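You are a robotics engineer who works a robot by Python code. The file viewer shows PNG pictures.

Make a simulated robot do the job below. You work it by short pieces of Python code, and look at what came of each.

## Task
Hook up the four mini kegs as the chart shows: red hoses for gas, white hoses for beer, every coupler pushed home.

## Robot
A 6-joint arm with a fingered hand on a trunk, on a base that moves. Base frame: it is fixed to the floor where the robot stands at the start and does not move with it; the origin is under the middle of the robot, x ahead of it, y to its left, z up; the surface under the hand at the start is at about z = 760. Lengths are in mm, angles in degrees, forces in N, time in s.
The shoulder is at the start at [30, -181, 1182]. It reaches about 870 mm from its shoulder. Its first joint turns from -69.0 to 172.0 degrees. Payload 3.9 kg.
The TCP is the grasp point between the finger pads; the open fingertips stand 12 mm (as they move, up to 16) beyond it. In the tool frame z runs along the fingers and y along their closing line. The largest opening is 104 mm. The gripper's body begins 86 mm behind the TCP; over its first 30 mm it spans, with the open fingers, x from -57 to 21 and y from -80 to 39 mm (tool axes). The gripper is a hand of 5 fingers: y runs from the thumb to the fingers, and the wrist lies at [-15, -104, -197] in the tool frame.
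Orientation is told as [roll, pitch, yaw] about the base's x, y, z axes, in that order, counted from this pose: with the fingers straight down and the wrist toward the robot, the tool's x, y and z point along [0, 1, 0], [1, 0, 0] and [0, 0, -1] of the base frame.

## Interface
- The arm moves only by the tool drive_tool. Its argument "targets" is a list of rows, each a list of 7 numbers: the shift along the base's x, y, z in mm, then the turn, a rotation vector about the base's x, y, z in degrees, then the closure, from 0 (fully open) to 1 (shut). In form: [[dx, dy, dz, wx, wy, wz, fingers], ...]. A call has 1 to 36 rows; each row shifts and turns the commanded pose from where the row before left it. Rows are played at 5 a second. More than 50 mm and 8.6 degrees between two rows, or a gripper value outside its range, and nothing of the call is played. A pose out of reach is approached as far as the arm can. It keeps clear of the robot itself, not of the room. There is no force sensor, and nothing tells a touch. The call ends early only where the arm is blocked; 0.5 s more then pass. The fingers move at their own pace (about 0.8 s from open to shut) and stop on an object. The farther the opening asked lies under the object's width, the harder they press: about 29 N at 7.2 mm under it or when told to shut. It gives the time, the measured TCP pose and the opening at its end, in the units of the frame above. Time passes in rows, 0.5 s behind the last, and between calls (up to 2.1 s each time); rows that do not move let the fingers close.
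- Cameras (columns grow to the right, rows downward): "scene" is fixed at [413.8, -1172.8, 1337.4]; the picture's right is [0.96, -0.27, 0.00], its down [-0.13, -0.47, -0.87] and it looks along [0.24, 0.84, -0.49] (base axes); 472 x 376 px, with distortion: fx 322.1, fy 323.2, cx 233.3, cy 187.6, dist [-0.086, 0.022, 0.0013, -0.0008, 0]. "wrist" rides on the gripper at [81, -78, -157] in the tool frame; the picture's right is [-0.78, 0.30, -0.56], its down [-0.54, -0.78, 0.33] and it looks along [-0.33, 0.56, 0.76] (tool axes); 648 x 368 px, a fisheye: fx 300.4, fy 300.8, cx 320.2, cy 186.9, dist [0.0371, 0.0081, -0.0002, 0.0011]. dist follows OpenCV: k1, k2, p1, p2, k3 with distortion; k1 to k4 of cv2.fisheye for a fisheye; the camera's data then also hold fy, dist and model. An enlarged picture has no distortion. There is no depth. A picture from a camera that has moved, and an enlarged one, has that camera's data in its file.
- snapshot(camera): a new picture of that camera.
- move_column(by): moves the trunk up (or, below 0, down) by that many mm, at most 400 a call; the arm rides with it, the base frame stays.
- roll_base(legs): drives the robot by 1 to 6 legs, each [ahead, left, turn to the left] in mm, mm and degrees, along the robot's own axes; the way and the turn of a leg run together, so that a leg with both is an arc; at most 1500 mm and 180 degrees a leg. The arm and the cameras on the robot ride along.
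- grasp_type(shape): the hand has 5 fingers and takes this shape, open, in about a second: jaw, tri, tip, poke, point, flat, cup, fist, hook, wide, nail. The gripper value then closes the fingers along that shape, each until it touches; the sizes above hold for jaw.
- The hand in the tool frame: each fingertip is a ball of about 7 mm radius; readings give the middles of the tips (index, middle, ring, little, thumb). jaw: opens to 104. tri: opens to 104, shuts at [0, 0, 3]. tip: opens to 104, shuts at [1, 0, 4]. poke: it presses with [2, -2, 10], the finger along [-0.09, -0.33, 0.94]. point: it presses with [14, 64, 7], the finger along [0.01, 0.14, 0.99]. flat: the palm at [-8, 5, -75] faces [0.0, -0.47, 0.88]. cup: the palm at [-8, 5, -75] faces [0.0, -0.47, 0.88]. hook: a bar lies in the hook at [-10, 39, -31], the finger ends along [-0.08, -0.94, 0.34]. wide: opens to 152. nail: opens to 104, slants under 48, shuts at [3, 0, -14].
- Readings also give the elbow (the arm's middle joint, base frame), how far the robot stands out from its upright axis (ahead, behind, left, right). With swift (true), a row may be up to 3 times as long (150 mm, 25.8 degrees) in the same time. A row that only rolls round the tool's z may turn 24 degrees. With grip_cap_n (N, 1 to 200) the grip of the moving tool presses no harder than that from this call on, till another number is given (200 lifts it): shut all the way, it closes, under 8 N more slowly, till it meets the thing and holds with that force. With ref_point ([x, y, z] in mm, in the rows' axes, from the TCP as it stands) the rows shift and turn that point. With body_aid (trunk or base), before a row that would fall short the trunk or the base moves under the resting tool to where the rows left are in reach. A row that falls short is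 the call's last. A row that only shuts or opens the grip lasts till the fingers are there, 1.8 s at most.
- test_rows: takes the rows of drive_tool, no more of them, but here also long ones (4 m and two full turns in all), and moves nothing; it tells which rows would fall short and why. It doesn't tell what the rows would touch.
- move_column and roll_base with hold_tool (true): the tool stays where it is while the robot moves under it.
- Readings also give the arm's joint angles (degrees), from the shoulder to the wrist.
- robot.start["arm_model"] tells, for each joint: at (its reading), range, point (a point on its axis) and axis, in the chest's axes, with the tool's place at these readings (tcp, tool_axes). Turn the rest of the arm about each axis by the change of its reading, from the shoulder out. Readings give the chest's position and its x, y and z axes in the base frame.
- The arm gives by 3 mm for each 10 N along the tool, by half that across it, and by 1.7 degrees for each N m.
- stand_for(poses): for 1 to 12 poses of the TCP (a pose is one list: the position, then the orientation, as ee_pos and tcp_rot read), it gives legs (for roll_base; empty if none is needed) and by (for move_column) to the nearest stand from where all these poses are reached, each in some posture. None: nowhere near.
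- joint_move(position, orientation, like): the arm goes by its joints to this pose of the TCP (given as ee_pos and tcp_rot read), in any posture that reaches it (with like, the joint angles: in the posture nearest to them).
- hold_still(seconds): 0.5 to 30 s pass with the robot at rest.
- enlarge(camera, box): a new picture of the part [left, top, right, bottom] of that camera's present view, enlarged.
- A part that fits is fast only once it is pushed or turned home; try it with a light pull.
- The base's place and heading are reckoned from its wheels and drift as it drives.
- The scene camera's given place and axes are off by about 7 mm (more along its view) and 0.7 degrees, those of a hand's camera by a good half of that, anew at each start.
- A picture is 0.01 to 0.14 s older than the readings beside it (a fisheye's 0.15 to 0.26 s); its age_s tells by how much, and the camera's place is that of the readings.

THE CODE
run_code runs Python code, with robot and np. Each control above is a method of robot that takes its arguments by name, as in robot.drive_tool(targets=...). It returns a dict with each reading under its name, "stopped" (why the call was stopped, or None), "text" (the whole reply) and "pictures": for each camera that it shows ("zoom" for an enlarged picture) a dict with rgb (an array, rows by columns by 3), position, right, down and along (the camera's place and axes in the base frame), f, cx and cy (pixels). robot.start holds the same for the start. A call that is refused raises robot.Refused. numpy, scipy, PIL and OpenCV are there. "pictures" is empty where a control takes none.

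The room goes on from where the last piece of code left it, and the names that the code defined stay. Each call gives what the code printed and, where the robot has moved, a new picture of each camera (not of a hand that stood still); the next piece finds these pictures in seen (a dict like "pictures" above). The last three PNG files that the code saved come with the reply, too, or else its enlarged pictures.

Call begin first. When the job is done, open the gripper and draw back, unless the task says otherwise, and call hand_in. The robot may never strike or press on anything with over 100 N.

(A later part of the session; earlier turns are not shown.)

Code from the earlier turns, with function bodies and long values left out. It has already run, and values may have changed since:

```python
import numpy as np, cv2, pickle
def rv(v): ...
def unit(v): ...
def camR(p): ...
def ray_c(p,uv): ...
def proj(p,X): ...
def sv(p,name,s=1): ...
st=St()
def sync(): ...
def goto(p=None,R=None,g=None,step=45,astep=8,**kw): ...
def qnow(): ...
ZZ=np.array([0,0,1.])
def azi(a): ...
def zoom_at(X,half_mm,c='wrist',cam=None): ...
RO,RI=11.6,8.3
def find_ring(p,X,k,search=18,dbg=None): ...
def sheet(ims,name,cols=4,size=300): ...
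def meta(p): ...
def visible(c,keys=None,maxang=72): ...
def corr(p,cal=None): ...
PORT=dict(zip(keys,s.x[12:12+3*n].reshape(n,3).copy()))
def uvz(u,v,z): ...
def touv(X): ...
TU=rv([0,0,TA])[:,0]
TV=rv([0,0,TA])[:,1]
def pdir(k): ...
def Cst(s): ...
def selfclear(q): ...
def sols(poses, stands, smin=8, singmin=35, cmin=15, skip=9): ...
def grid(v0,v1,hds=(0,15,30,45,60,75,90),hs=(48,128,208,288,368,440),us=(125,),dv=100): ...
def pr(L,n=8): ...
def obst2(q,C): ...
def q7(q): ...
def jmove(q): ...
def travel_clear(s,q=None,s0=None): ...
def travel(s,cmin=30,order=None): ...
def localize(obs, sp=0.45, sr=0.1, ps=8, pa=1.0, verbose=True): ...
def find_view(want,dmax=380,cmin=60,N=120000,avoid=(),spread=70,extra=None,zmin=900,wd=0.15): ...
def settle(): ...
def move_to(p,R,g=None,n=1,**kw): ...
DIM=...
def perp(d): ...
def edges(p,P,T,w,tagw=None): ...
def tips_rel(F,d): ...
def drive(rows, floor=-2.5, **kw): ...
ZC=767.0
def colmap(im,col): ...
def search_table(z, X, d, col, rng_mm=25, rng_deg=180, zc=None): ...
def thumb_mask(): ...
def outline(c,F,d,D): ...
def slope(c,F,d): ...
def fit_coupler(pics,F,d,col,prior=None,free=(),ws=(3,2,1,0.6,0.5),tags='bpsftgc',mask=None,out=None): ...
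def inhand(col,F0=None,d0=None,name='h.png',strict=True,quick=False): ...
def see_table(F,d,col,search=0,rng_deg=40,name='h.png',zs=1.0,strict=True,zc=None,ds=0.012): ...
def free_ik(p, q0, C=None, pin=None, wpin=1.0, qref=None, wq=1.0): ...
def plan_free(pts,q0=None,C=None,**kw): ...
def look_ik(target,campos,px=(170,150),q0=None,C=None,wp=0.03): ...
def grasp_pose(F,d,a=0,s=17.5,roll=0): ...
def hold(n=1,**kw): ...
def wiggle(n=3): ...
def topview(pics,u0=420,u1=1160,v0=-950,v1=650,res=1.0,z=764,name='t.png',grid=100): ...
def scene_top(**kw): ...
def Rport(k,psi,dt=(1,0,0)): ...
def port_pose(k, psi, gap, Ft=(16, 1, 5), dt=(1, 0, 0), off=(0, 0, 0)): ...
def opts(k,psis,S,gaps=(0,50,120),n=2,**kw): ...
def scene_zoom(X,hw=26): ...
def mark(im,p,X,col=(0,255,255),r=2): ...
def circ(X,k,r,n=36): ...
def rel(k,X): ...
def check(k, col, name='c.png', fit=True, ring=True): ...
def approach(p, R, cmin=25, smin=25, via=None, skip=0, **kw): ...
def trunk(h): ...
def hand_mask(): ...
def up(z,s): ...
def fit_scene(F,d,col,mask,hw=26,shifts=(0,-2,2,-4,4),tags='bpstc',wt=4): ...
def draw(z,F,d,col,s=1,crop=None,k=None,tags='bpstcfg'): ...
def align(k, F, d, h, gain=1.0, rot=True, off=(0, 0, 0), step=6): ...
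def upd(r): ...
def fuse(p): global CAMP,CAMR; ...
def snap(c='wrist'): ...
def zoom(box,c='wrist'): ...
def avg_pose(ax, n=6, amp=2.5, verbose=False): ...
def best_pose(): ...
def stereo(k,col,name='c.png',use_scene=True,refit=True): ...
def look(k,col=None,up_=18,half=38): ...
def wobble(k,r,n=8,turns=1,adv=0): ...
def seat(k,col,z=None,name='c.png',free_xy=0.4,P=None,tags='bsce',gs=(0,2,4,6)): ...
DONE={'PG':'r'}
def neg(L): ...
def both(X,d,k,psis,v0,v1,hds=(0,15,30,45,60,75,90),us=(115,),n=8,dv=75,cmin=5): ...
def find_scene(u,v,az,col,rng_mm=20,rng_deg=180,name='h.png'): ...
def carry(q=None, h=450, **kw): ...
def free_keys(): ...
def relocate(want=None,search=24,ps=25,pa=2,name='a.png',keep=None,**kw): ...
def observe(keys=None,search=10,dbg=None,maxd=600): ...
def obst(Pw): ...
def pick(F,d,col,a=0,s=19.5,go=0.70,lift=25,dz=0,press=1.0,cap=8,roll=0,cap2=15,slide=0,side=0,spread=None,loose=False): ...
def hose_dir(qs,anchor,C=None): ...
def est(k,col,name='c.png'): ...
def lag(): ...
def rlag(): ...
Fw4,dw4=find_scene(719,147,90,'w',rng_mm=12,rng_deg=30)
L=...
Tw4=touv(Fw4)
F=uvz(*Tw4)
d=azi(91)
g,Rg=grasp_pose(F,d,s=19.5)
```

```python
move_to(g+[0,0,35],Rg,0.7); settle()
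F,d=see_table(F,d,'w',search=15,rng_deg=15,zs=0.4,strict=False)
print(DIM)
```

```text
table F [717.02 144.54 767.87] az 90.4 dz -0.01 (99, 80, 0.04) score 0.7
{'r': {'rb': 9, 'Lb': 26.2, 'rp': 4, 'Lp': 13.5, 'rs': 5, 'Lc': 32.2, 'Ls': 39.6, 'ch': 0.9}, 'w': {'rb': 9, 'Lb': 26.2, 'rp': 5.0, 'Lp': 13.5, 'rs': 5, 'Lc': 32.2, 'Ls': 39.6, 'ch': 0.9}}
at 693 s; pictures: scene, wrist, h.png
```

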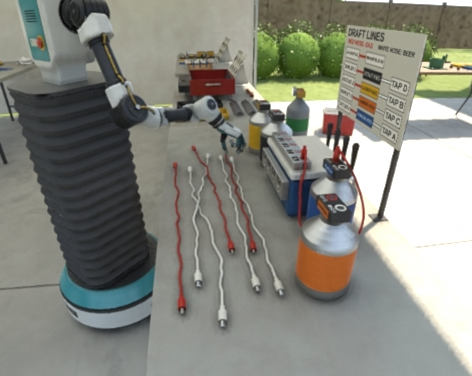

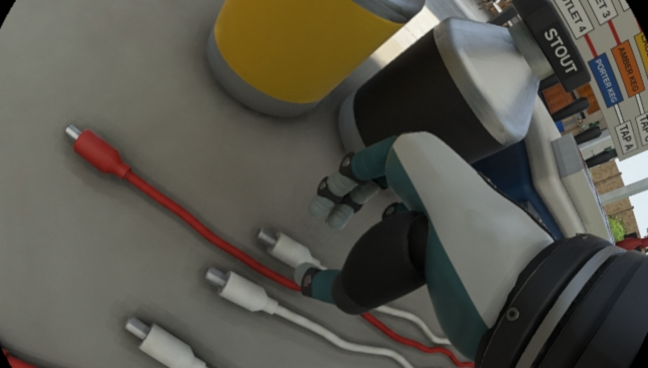

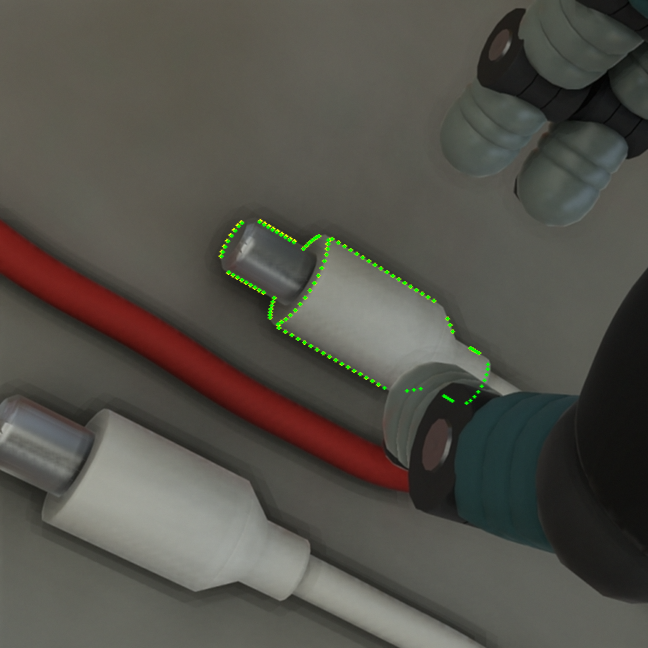

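```python
src='''
def pick(F,d,col,s=19.5,go=0.70,lift=25,dz=0,press=1.0,cap=8,cap2=15,path=None,loose=False,rev=False,fit=True):
    def gp(F,d):
        if not rev: g,Rg=grasp_pose(F,d,0,s)
        else: g,Rg=grasp_pose(F-26*unit([d[0],d[1],0]),-d,0,13)
        return g+[0,0,dz],Rg
    g,Rg=gp(F,d)
    move_to(g+[0,0,30],Rg,go); sync(); goto(g+[0,0,12],Rg,step=12); settle()
    kw=dict(zc=ZC+dz,zs=3 if loose else 0.4,ds=0.1 if loose else 0.012); ims=[]
    if fit: F,d=see_table(F,d,col,name=None,**kw); ims=[st.im]
    g,Rg=gp(F,d); sync()
    if path:
        O=[a*Rg[:,0]+b*Rg[:,1] for a,b in path]
        goto(g+[0,0,21],Rg); goto(g+O[0]+[0,0,21],Rg,step=15); goto(g+O[0]+[0,0,0.8],Rg,step=6); snap(); e=st.p-g-O[0]; print('beside',e@Rg)
        if e[2]>3.3: goto(st.cp+[0,0,20]); raise RuntimeError('fingers did not get down beside')
        for o in O[1:]+[0*O[0]]: goto(g+o+[0,0,0.8],Rg,step=4)
        settle()
        if fit: F,d=see_table(F,d,col,name=None,**kw); ims=[st.im]
        g,Rg=gp(F,d); sync(); e=np.zeros(3)
    else:
        goto(g+[0,0,3],Rg); snap(); e=(g+[0,0,3]-st.p)*0.7
    goto(g-[0,0,press]+np.clip(e,-2,2),Rg); snap(); e=st.p-g; print('down',e@np.array([d,np.cross(d,ZZ),ZZ]).T)
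    if e[2]>2.0:
        sv(zoom([255,170,385,310]),'h.png'); goto(st.cp+[0,0,15]); raise RuntimeError('fingers did not get down')
    st.Ft=st.R.T@(F-st.p); st.dt=st.R.T@d
    goto(g=0.78,grip_cap_n=cap); st.g=1.0; hold(); hold(5); hold(4)
    print('closed',st.r['finger_gap'],st.p-g)
    goto(st.cp+[0,0,lift],step=8); hold(2,grip_cap_n=cap2); settle()
    assert st.r['finger_gap']>5,'empty hand'
    ims.append(inhand(col,name=None,strict=False) if not rev else zoom([255,170,385,300])['rgb']); print(st.r['fingertips']); sheet(ims,'h.png',cols=2,size=560)
def lag():
    snap(); return (st.p-st.cp-st.off)@np.array([TU,TV,ZZ]).T
'''
open('lib33.py','w').write(src); exec(src)
DIM['w']['rp']=5.25
pick(F,d,'w',path=[(44,17),(44,-3),(10,-2)])
```

```text
table F [716.64 144.54 766.56] az 90.1 dz -0.01 (105, 99, 0.025) score 0.0
beside [-1.14  0.93 -1.88]
table F [716.35 143.63 767.56] az 90.0 dz -0.01 (108, 97, 0.023) score 0.0
down [1.48 0.93 0.23]
closed 15.2 [2.04 0.97 0.7 ]
inhand F [17.46  2.    7.02] tip [30.47  3.57 10.26] tilt 14.0 yaw 6.7 (69, 58, 0.041) gap 14.2
[[9.9, 14.7, 4.1], [-9.7, 13.8, 3.4], [-25.3, -5.4, -65.5], [-36.7, -5.1, -69.7], [0.1, -12.1, 1.7]]
at 711 s; pictures: scene, wrist, h.png
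```

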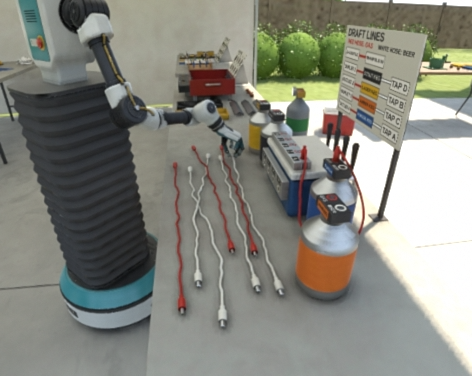

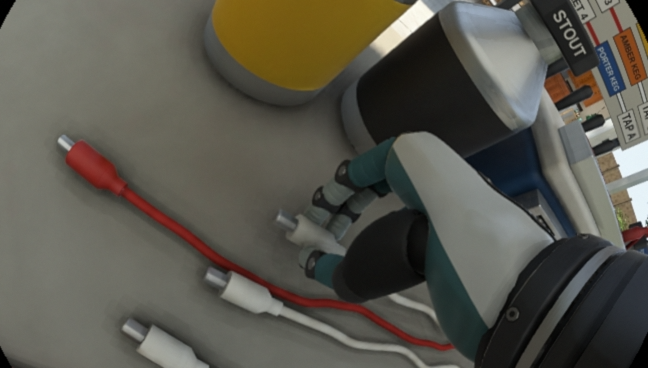

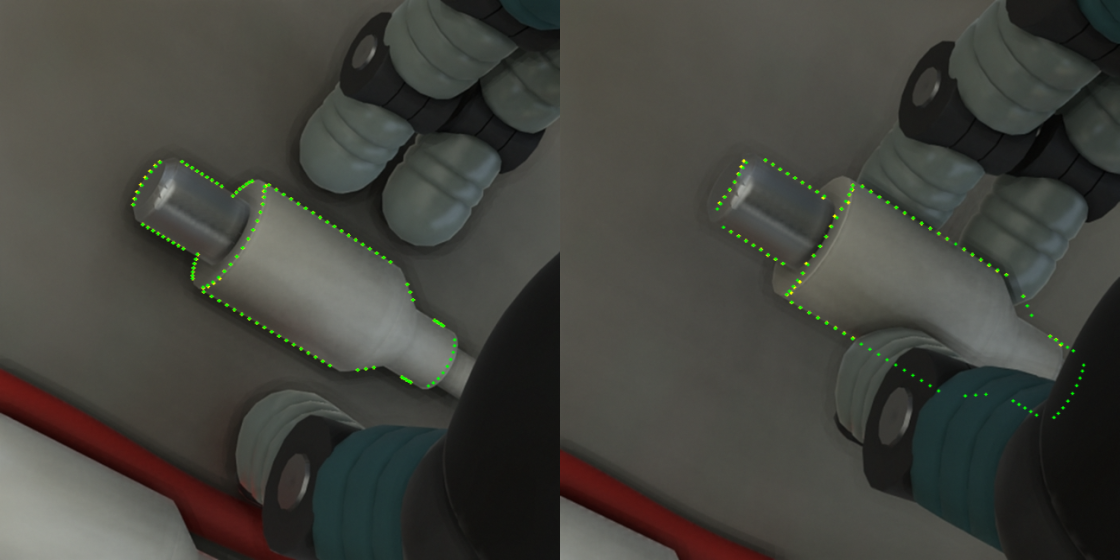

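```python
src='''
def inhand(col,F0=None,d0=None,name='h.png',strict=True,wt=6,wide=False):
    c=corr(snap()); F0=st.Ft if F0 is None else np.array(F0,float); d0=st.dt if d0 is None else unit(d0)
    F=st.p+st.R@F0; d=st.R@d0; z=corr(zoom_at(F-5*d,36,cam=c)); best=None; mask=thumb_mask(); P0,R_=st.p.copy(),st.R.copy()
    def prior(F,d,D):
        T=R_.T@(F-16*d-P0); return np.array([(T[1]-1)/2.5,(T[2]-4)/5,np.degrees(d@R_[:,1])/wt])
    def run(F,d,ws):
        nonlocal best
        ims=[]; r=fit_coupler([z],F,d,col,ws=ws,out=ims,mask=mask,prior=prior); sc=r[3][1]-100*r[3][2]
        if best is None or sc>best[2]: best=(r,ims[0],sc)
    run(F,d,(3,2,1,.6,.5)); run(F,d,(1.4,1,.6,.5))
    if wide or best[0][3][1]<0.8*best[0][3][0] or best[0][3][1]<70:
        for sh,rot in [(0,0),(-3,0),(3,0),(0,10),(0,-10),(0,20),(0,-20)]:
            for ax in (-2,2):
                d1=rv(st.R[:,1]*rot)@d; run(F-16*d+(16+ax)*d1+sh*st.R[:,2],d1,(3,2,1,.6,.5))
    for it in range(2):
        F,d=best[0][:2]; ax=unit(np.cross(d,z['position']-F)); v=unit(F-z['position']); b0=best[2]
        for rot in (-10,-6,-3,3,6,10): run(F,rv(ax*rot)@d,(1.4,1,.6,.5))
        if best[2]<b0+3: break
    (F,d,D,qq),im,_=best; Ft=st.R.T@(F-st.p); dt=st.R.T@d; st.hz=z; st.qq=qq
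    print('inhand F',Ft,'tip',Ft+13.5*dt,'tilt',round(np.degrees(np.arctan2(dt[2],dt[0])),1),'yaw',round(np.degrees(np.arcsin(dt[1])),1),qq,'gap',st.r['finger_gap'])
    if name: sv(im,name)
    ok=qq[1]>=35 and np.linalg.norm(Ft-16*dt-[0,0,4])<12
    if strict: assert ok,'bad in-hand fit'
    if ok: st.Ft,st.dt=Ft,dt
    return im
'''
open('lib34.py','w').write(src); exec(src)
goto(st.cp+[0,0,45],step=12); settle()
im=inhand('w',(18,1,4),(1,0,0),wide=True)
z=st.hz; r=fit_coupler([z],st.p+st.R@st.Ft,st.R@st.dt,'w',free=('rp','Lp'),ws=(1,.6,.5),mask=thumb_mask()); print(r[2],r[3])
```

```text
inhand F [19.18  1.24  5.48] tip [32.68  1.18  5.64] tilt 0.7 yaw -0.2 (86, 81, 0.038) gap 14.2
{'rb': 9, 'Lb': 26.2, 'rp': np.float64(5.186558417941962), 'Lp': np.float64(13.680850409348091), 'rs': 5, 'Lc': 32.2, 'Ls': 39.6, 'ch': 0.9} (86, 81, 0.02)
at 713 s; pictures: scene, wrist, h.png
```

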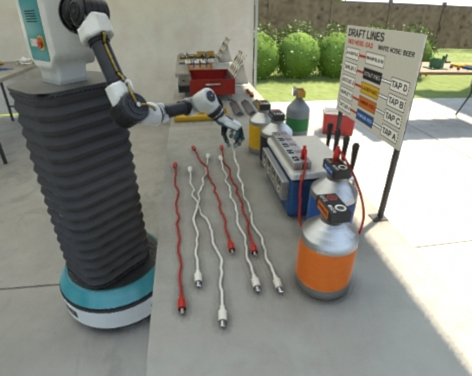

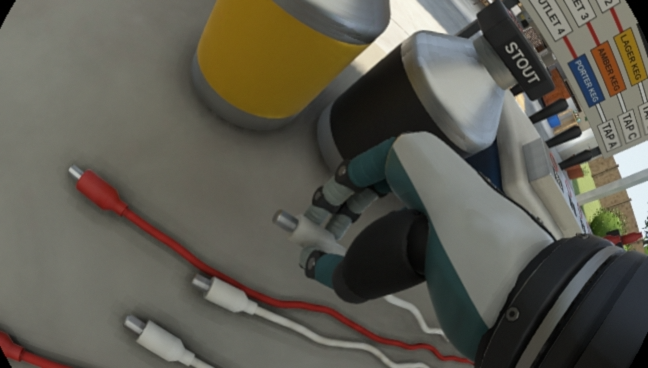

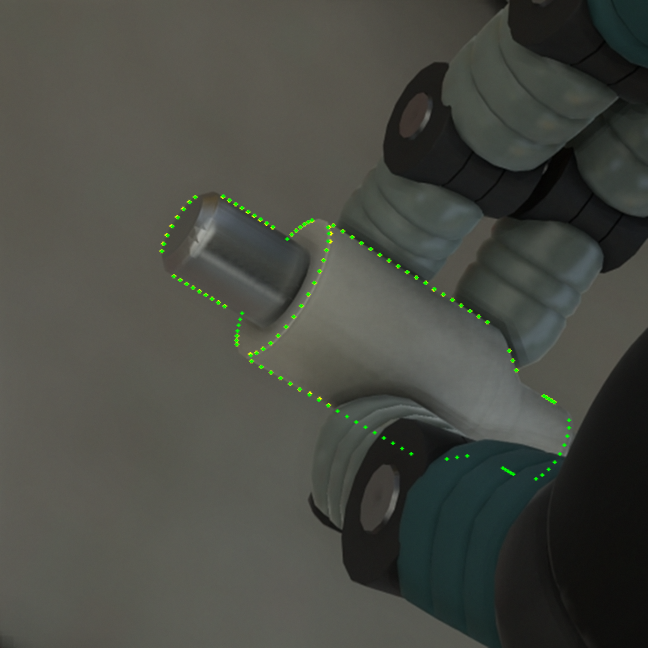

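```python
DIM['w']['rp']=5.2
G=grid(-1100,-200,us=(115,160),hds=(45,60,75,90,105),hs=(208,288,345,400,450),dv=75)
for (u,v) in [(732,-618),(730,-560),(728,-500),(725,-440),(720,-380),(680,-598),(680,-500),(590,-683)]:
    g,Rg=grasp_pose(uvz(u,v,ZC),azi(-90),s=19.5)
    L=neg(sols([(g+[0,0,100],Rg),(g,Rg)],G,cmin=-20)); print((u,v),len(L)); pr(L,2)
```

```text
(732, -618) 0
(730, -560) 0
(728, -500) 0
(725, -440) 7
16 (160, -500, 75, 450) [ -10.   64.   75.   99.  -93. -123.] [  10.   45.   46.   73.  -97. -140.] 3
15 (160, -275, 60, 450) [ -22.   70.   75.  102.  -92. -141.] [   4.   48.   45.   69.  -99. -157.] 3
(720, -380) 6
19 (160, -425, 75, 450) [ -17.   68.   78.  104.  -88. -124.] [   4.   47.   52.   77.  -96. -138.] -8
15 (160, -650, 90, 345) [   1.   73.   71.  110.  -96. -108.] [  15.   55.   54.   87. -100. -119.] -8
(680, -598) 0
(680, -500) 17
22 (160, -575, 75, 450) [ -17.   66.   87.  102.  -85. -115.] [  -2.   46.   65.   79.  -93. -128.] 3
17 (160, -725, 90, 450) [ -12.   65.   75.  105.  -84. -112.] [   9.   46.   47.   81.  -91. -127.] 3
(590, -683) 28
28 (160, -950, 90, 450) [-10.  59.  91.  96. -82. -95.] [   1.   41.   70.   79.  -87. -109.] 42
25 (115, -950, 90, 450) [  -5.   59.   81.   96.  -87. -102.] [   9.   42.   55.   77.  -90. -119.] 42
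at 713 s; pictures: none, as the robot has not moved
```

```python
psi=10
p,R=port_pose('A',psi,120,st.Ft,st.dt)
approach(p+[0,0,20],R,step=20,astep=5,cmin=15)
settle(); print(qnow(), visible(corr(snap()),free_keys()))
im=inhand('w')
```

```text
no: [ -27.   74.   81. -124.   78.  -47.] 20 6 168
[-31.5  65.7 101.6  44.8 -86.8 150.7] []
inhand F [18.49  0.39  5.81] tip [31.98 -0.11  5.98] tilt 0.7 yaw -2.1 (89, 73, 0.05) gap 13.8
at 718 s; pictures: scene, wrist, h.png
```

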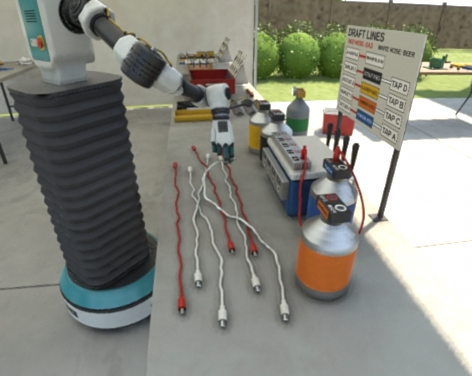

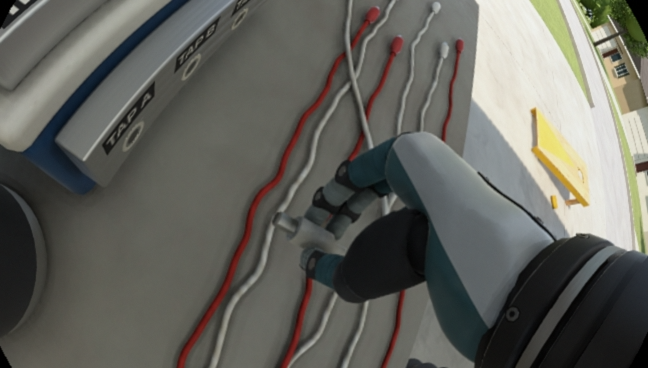

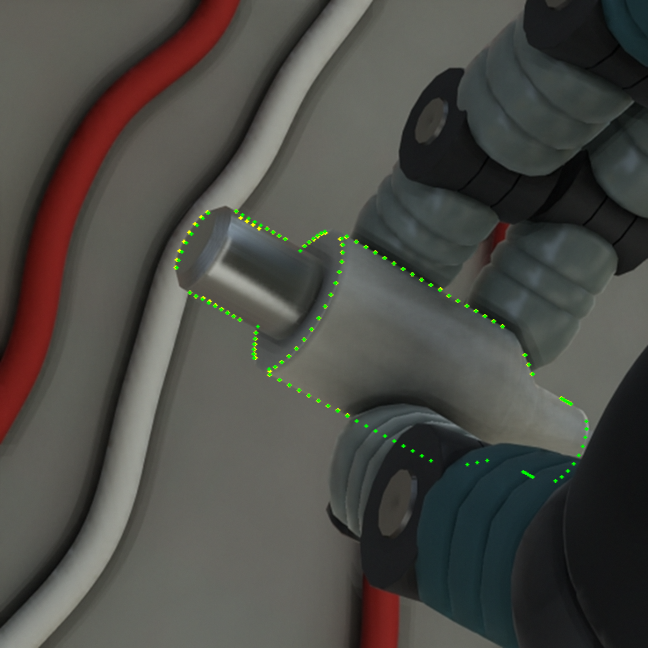

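```python
def sight(k,search=6,name=None):
    cam=snap(); z=zoom_at(PORT[k],search+22,cam=corr(cam)); dbg=[]; f=find_ring(corr(z),PORT[k],k,search=search,dbg=dbg)
    if f:
        f['cam']=meta(z); f['d']=ray_c(z,f['uv'])[0]; r=unit(f['Y']-z['position']); e=f['Y']-PORT[k]; e=e-(e@r)*r
        print(k,'ring at',rel(k,f['Y']),'across ray',e@np.array([TU,TV,ZZ]).T,'rad',round(f['rad'],2),'rms',round(f['rms'],2),f['n'],round(f['peak'],2))
    return f,(dbg[0] if dbg else None)
fA,imA=sight('A'); fB,imB=sight('B')
move_to(*port_pose('A',psi,60,st.Ft,st.dt),step=15); 
print(avg_pose(TU,6)); settle()
F,d=stereo('A','w')
sheet([imA,imB],'a.png',cols=2)
```

```text
A ring at [ 0.   -0.27 -7.12] across ray [-1.85  1.26 -0.86] rad 11.86 rms 0.04 90 0.38
B ring at [ 0.   -2.22 -7.18] across ray [-1.75  1.26 -1.25] rad 11.87 rms 0.04 90 0.41
[0.6  0.55 0.34]
inhand F [19.75  0.41  5.18] tip [33.24 -0.05  5.1 ] tilt -0.4 yaw -2.0 (89, 72, 0.041) gap 13.2
scene fit (32, 25, 0.07) views 80 depth change -1.1 scene lateral -1.05
  tip [-45.03  -1.26   2.09] face [-58.23  -1.15   1.8 ] axis off [-0.   -1.24 -0.46] Ft [20.13 -0.07  4.22] dt [ 1.   -0.04 -0.01]
at 725 s; pictures: scene, wrist, c.png, a.png
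```

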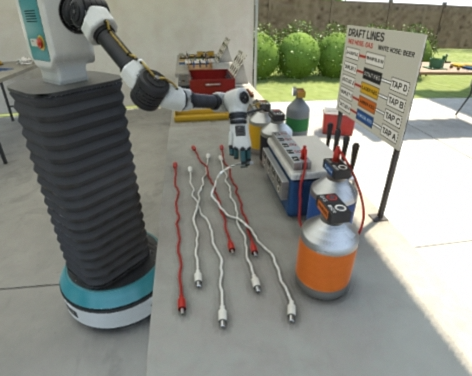

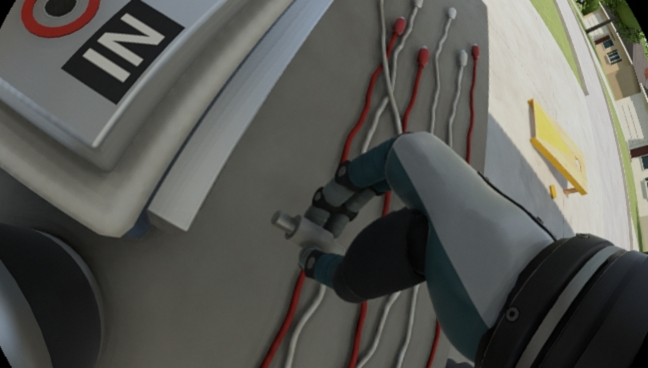

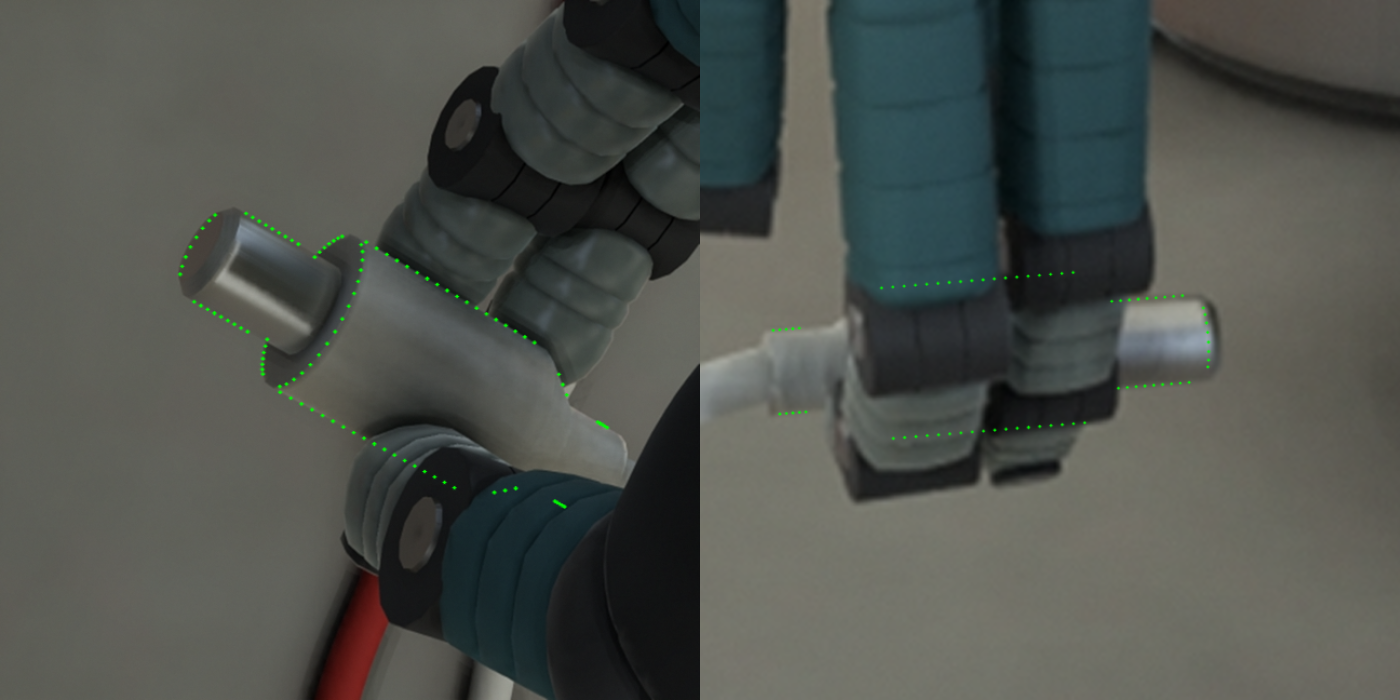

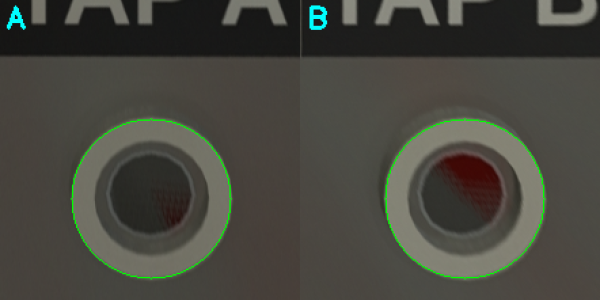

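```python
st.obs=st.obs+[[fA,fB]]; localize(st.obs,ps=5,pa=.5)
F,d=stereo('A','w')
sv(look('A',up_=10,half=40),'a.png')
```

```text
loc [['SG', 'SB', 'IN', 'M1', 'M2', 'M3', 'A', 'B', 'C'], ['A', 'B']] shift [-1.18  0.96  0.  ] dyaw 0.02 maxres 1.5
inhand F [19.84  0.3   4.96] tip [33.33 -0.13  4.92] tilt -0.1 yaw -1.9 (89, 72, 0.036) gap 13.2
scene fit (31, 23, 0.085) views 81 depth change -1.4 scene lateral -1.25
  tip [-43.62  -1.85   2.51] face [-56.82  -1.74   2.23] axis off [-0.   -1.23 -0.51] Ft [20.29 -0.27  3.82] dt [ 1.   -0.04 -0.01]
at 725 s; pictures: c.png, a.png
```

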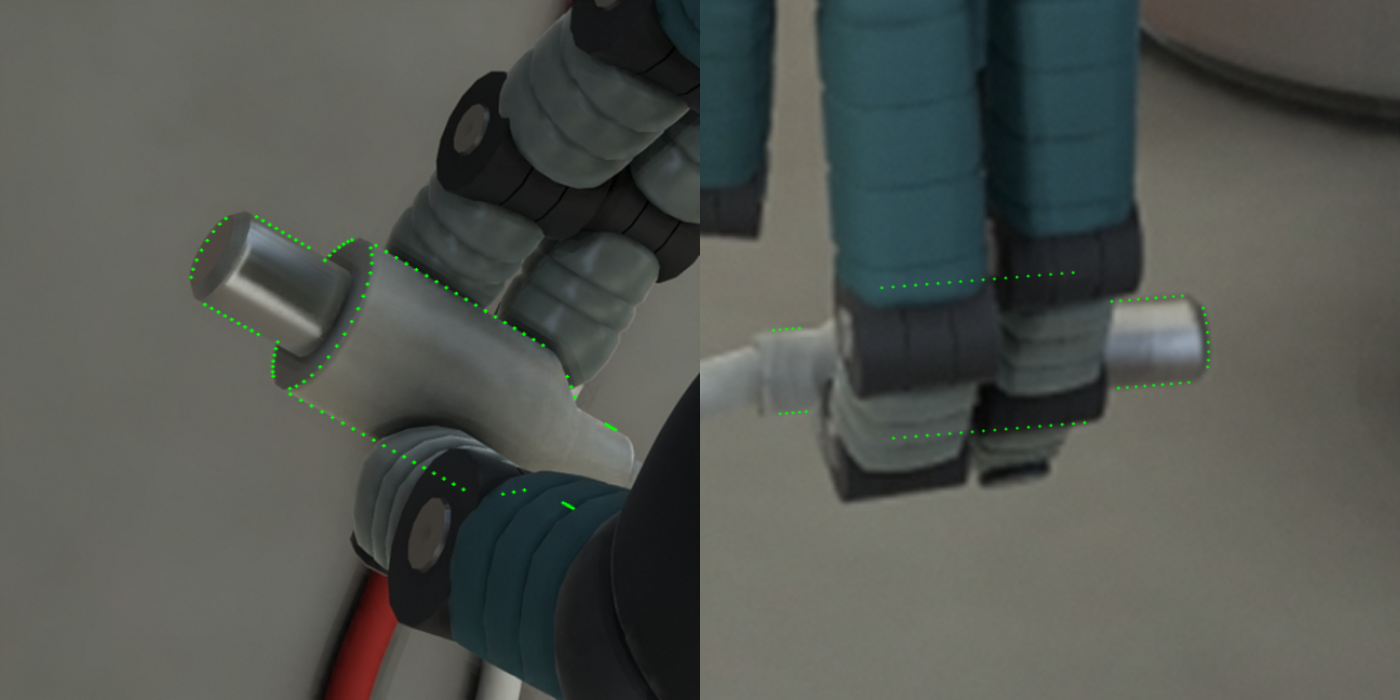

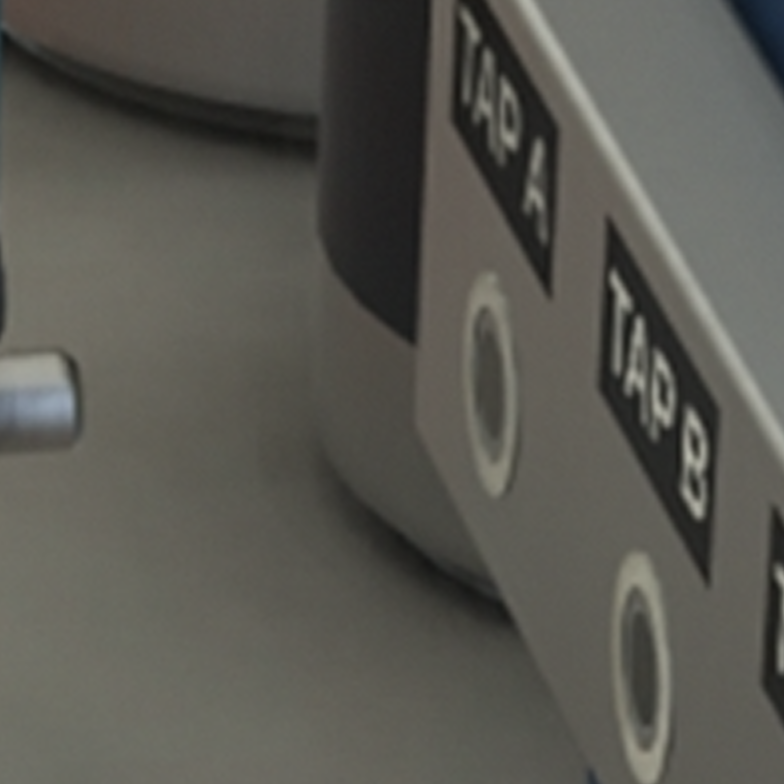

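```python
align('A',F,d,28,gain=1.0)
F,d=stereo('A','w',name=None)
align('A',F,d,4,gain=0.8); snap()
F,d=est('A','w')
```

```text
inhand F [19.85  0.88  5.05] tip [33.34  0.51  4.8 ] tilt -1.0 yaw -1.6 (90, 71, 0.027) gap 13.2
scene fit (30, 23, 0.098) views 81 depth change -2.1 scene lateral -1.91
  tip [-27.76  -0.47   0.62] face [-40.96  -0.36   0.47] axis off [-0.   -0.64 -0.48] Ft [20.53 -0.    3.29] dt [ 1.   -0.03 -0.03]
model tip [-4.   -0.09  0.12] scene tip [-2.94  0.9   2.73] (27, 20, 0.062) lag [-1.3   0.41 -0.58]
at 729 s; pictures: scene, wrist, c.png
```

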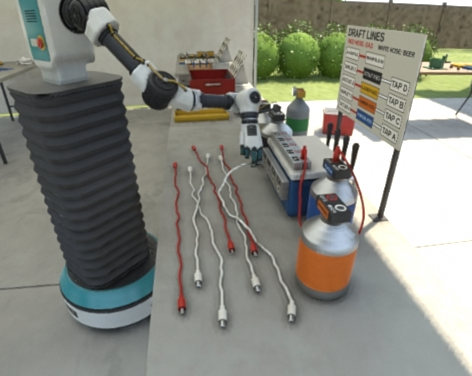

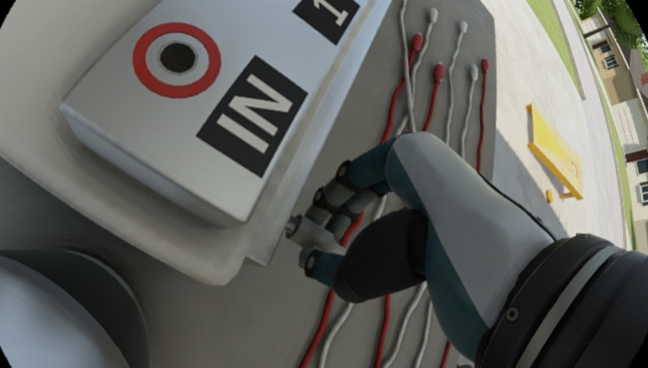

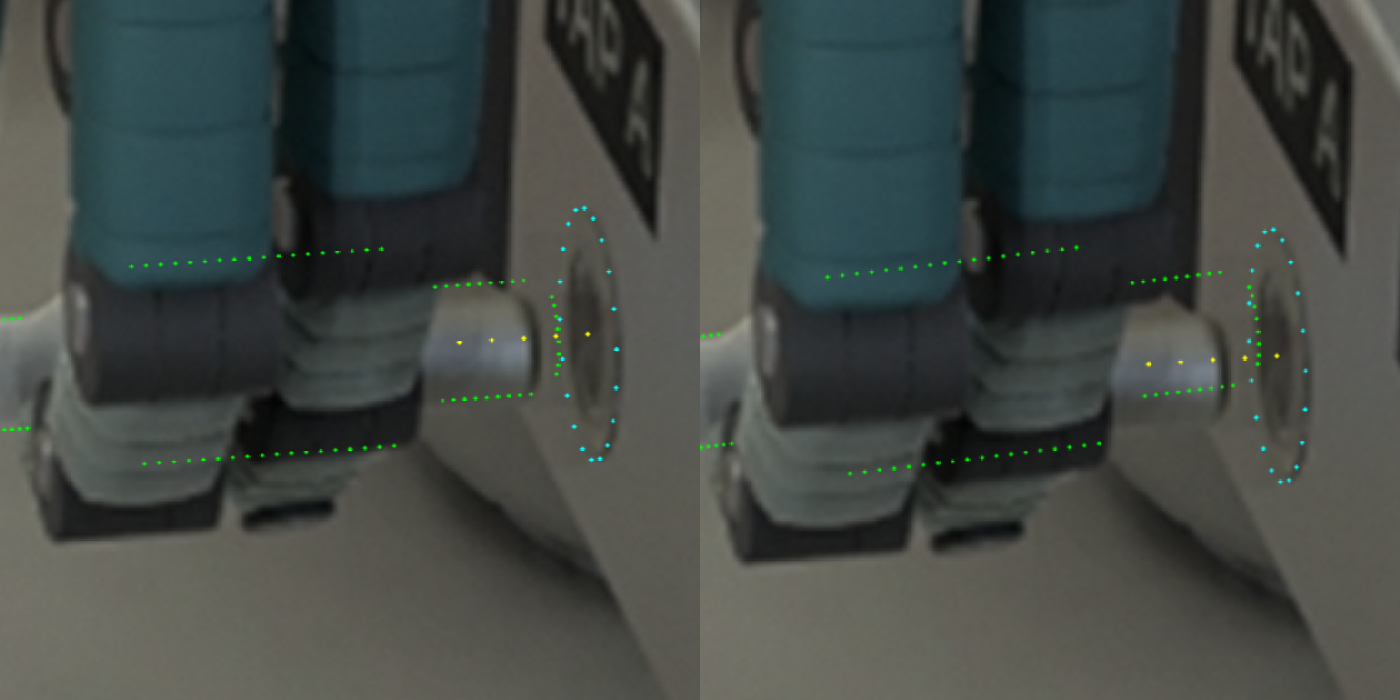

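```python
goto(st.cp+0.4*ZZ+3*TU)
ims=[]
for i in range(4):
    goto(st.cp+2.5*TU); l=lag(); print(i,l,st.r['finger_gap']); ims.append(look('A',up_=15,half=32))
    if -l[0]>3: break
sheet(ims,'c.png',cols=4,size=400)
```

```text
0 [ 0.4  -0.51 -0.11] 13.6
1 [-0.21 -0.04 -0.09] 13.6
2 [-1.66 -0.07  0.49] 13.6
3 [-1.31 -0.3   0.51] 13.7
at 732 s; pictures: scene, wrist, c.png
```

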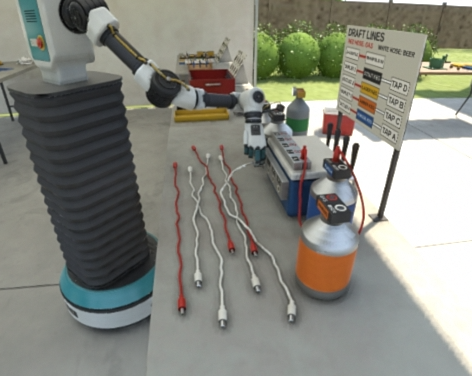

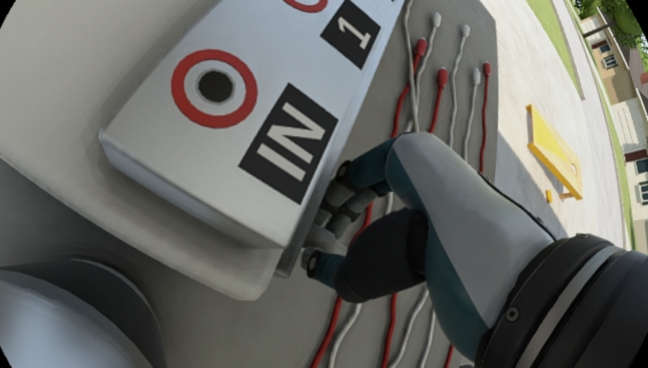

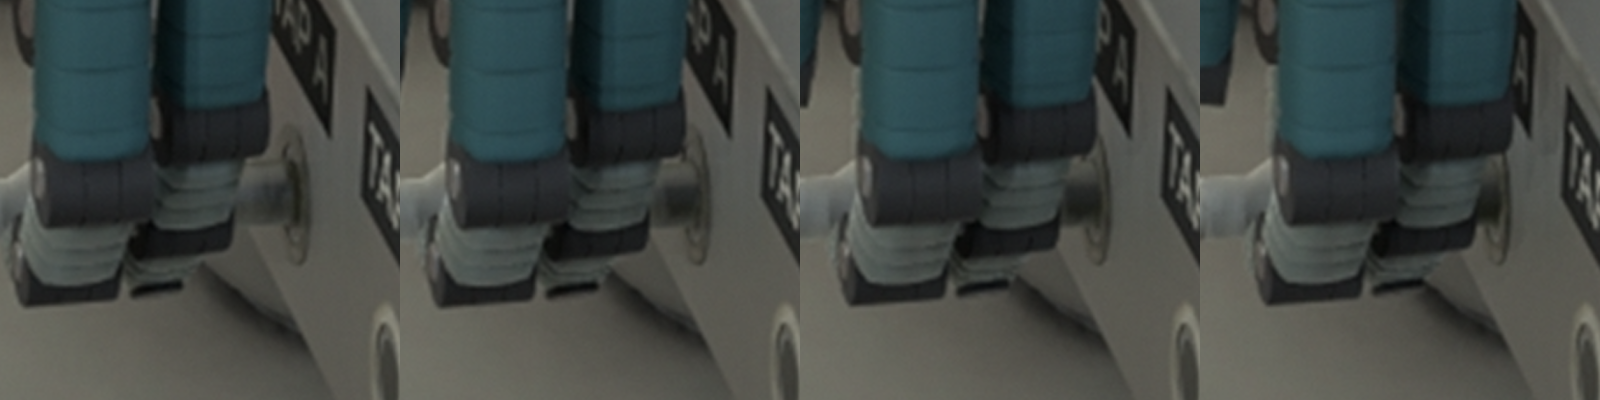

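```python
hold(2,grip_cap_n=25)
ims=[]
for i in range(4):
    wobble('A',1.5,turns=1,adv=2.5); l=lag(); print(i,l,rlag(),st.r['finger_gap']); ims.append(look('A',up_=18,half=38))
    if -l[0]>5: break
sheet(ims,'c.png',cols=4,size=400)
```

```text
0 [-1.82 -0.87  0.17] [-0.05  0.   -0.03] 11.2
1 [-1.98 -0.4  -0.12] [-0.06  0.11 -0.05] 10.9
2 [-4.57 -1.43  0.14] [-0.09  0.16  0.  ] 10.9
3 [-3.84 -1.01 -1.21] [-0.09  0.18 -0.03] 11.7
at 742 s; pictures: scene, wrist, c.png
```

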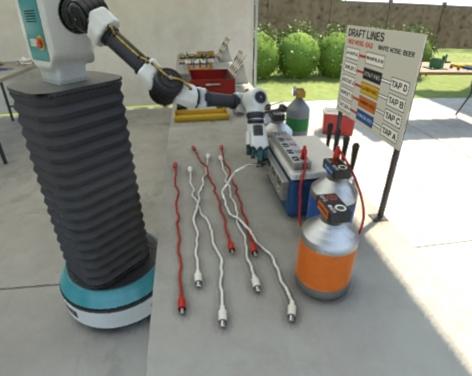

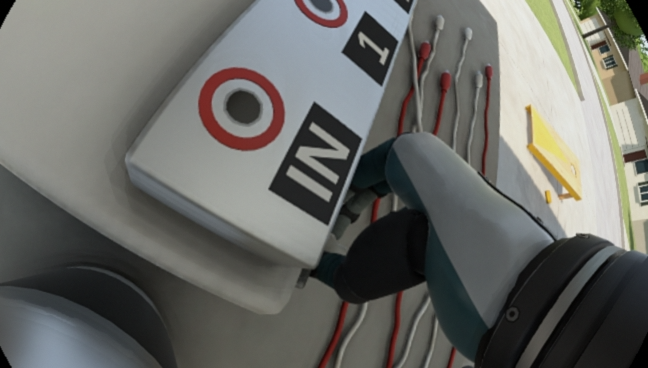

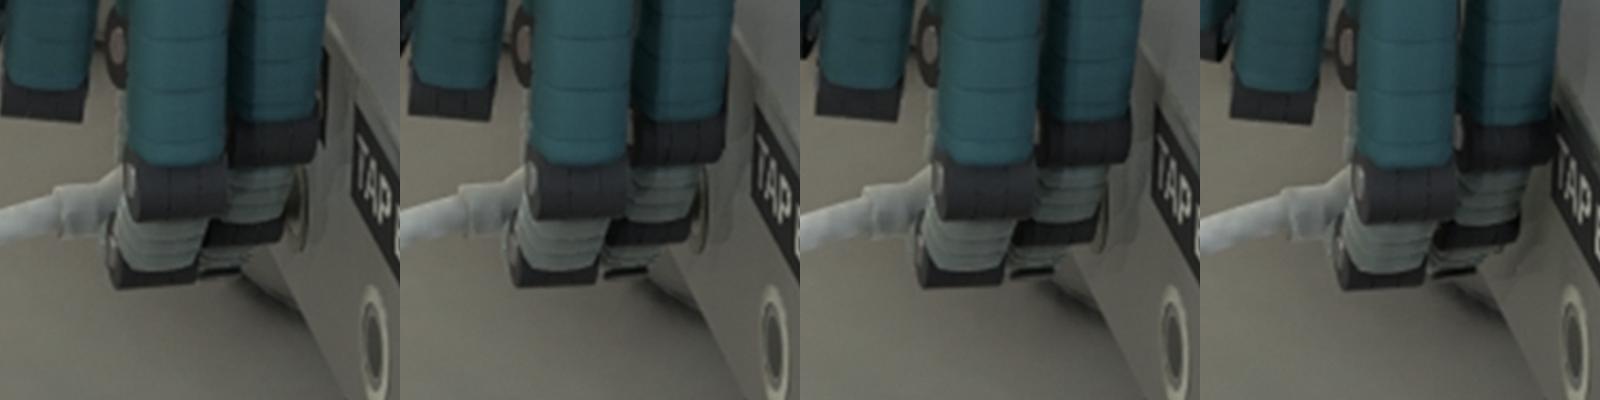

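```python
def home_view(k,col,crop=34):
    z=scene_zoom(PORT[k]-18*pdir(k),22); zz=up(z,3); im=zz['rgb']; F=PORT[k]; d=pdir(k)
    P,_,G=outline(z['position'],F,d,dict(DIM[col],front=slope(z['position'],F,d))); mark(im,zz,P[np.isin(G,list('bsce'))],(0,255,0),1.5); mark(im,zz,circ(F,k,RO,20),r=1.5)
    X=F-18*d; u=proj(zz,X); w=int(np.linalg.norm(proj(zz,X+crop*camR(z)[:,0])-u)); return cv2.getRectSubPix(im,(2*w,2*w),tuple(map(float,u)))
ims=[home_view('A','w')]
wobble('A',2.0,turns=2,adv=2); l=lag(); print(l,rlag(),st.r['finger_gap']); ims.append(home_view('A','w'))
sheet(ims,'c.png',cols=2,size=700)
```

```text
[-5.71 -0.01 -0.82] [-0.03  0.12 -0.18] 12.1
at 746 s; pictures: scene, wrist, c.png
```

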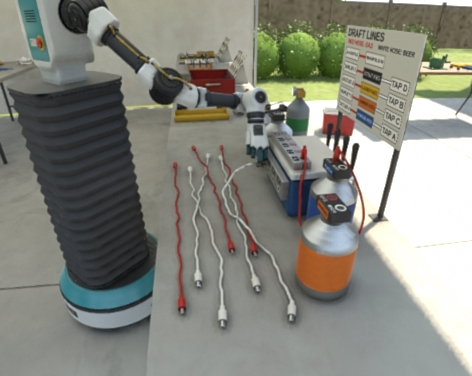

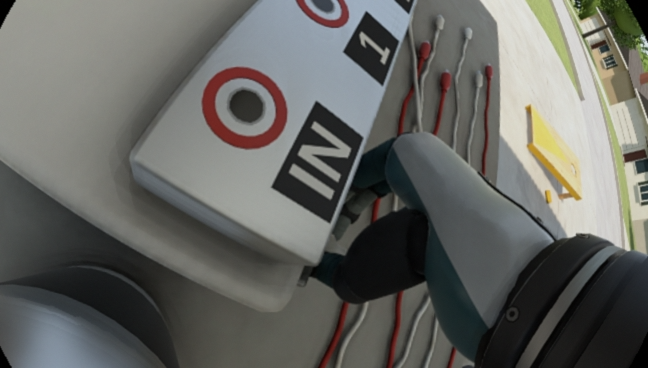

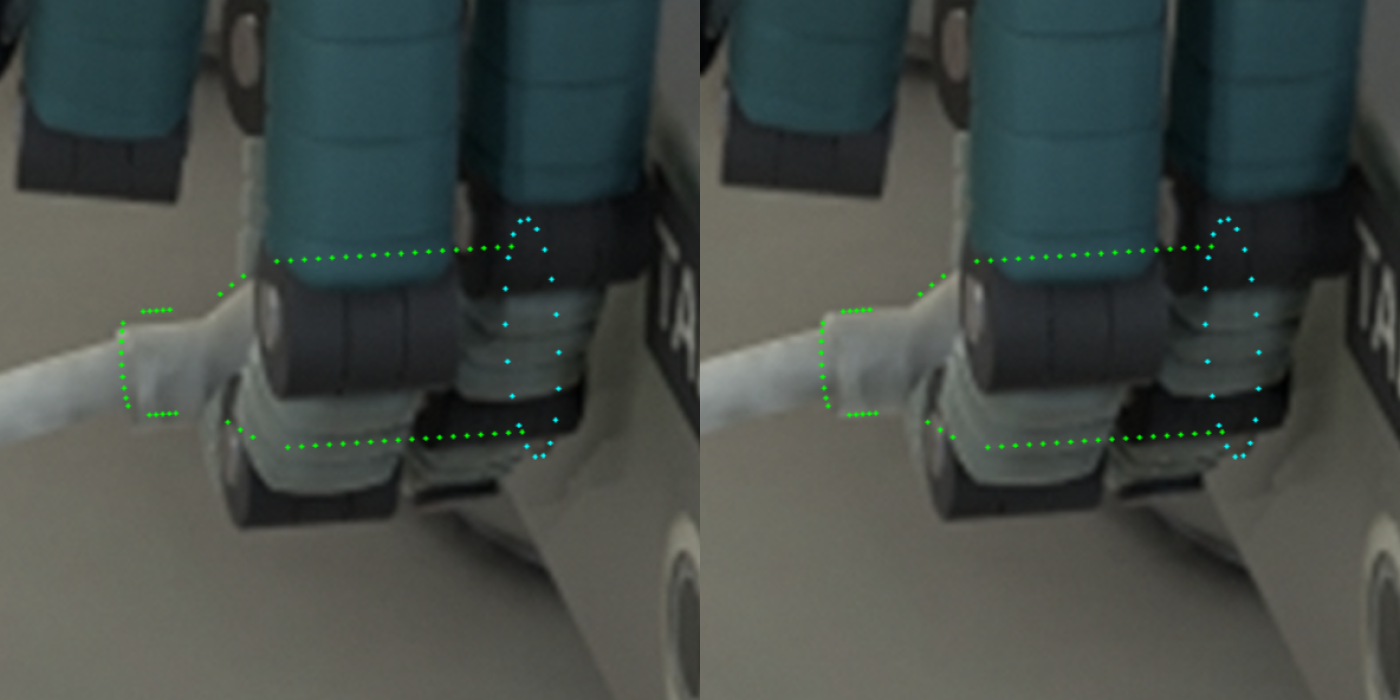

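```python
goto(st.cp-5.7*TU); goto(g=0.66); settle()
goto(st.cp-3*TU); goto(st.cp-40*st.R[:,2]-10*TU,step=10); settle()
r=seat('A','w')
```

```text
A face [ 0.33 -0.16 -0.03] lean [0.   0.16 0.36] (59, 53, 0.061)
at 751 s; pictures: scene, wrist, c.png
```

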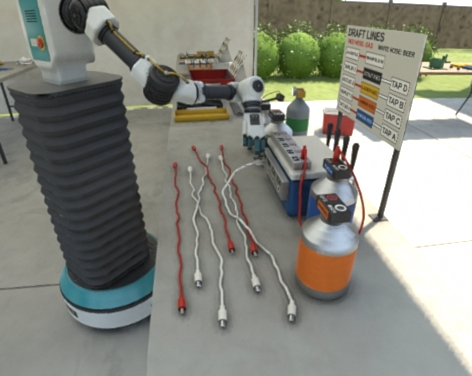

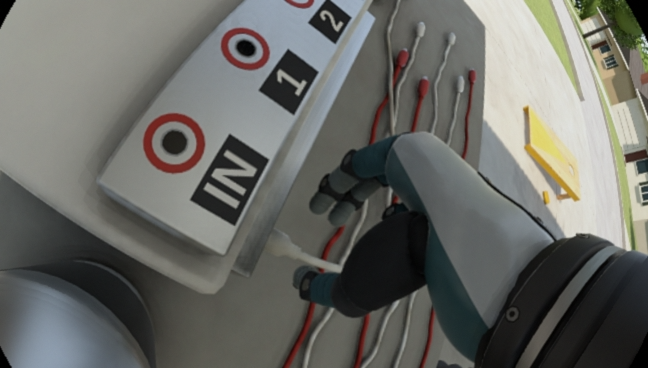

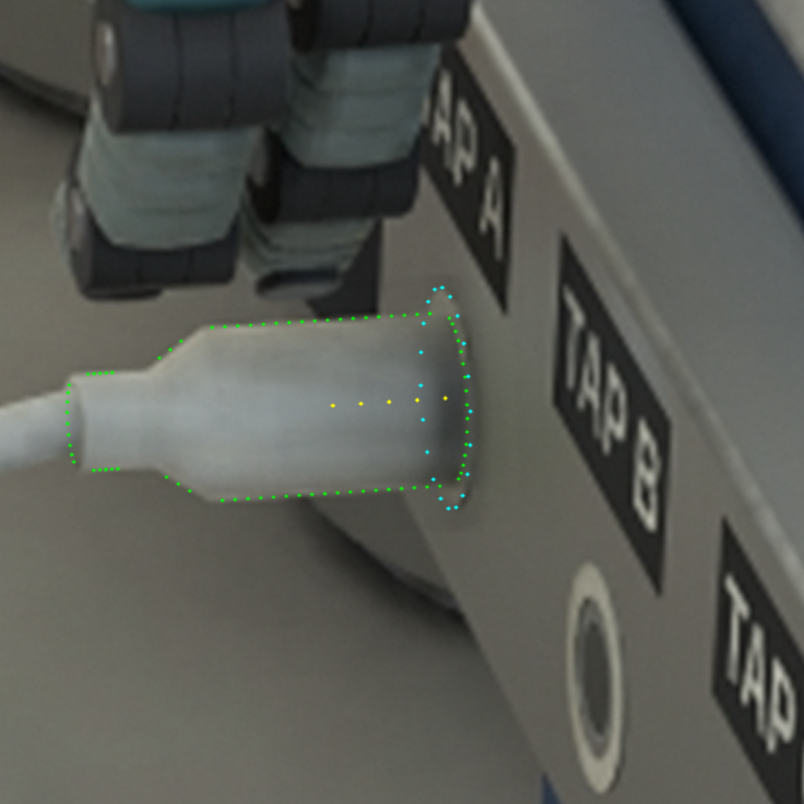

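```python
DONE['A']='w'
goto(st.cp+60*ZZ-40*TU,step=25)
carry()
im=scene_top(v0=-900,v1=400)
```

```text
carry [ 754.  222. 1036.] 50 7 156
at 756 s; pictures: scene, wrist, t.png
```

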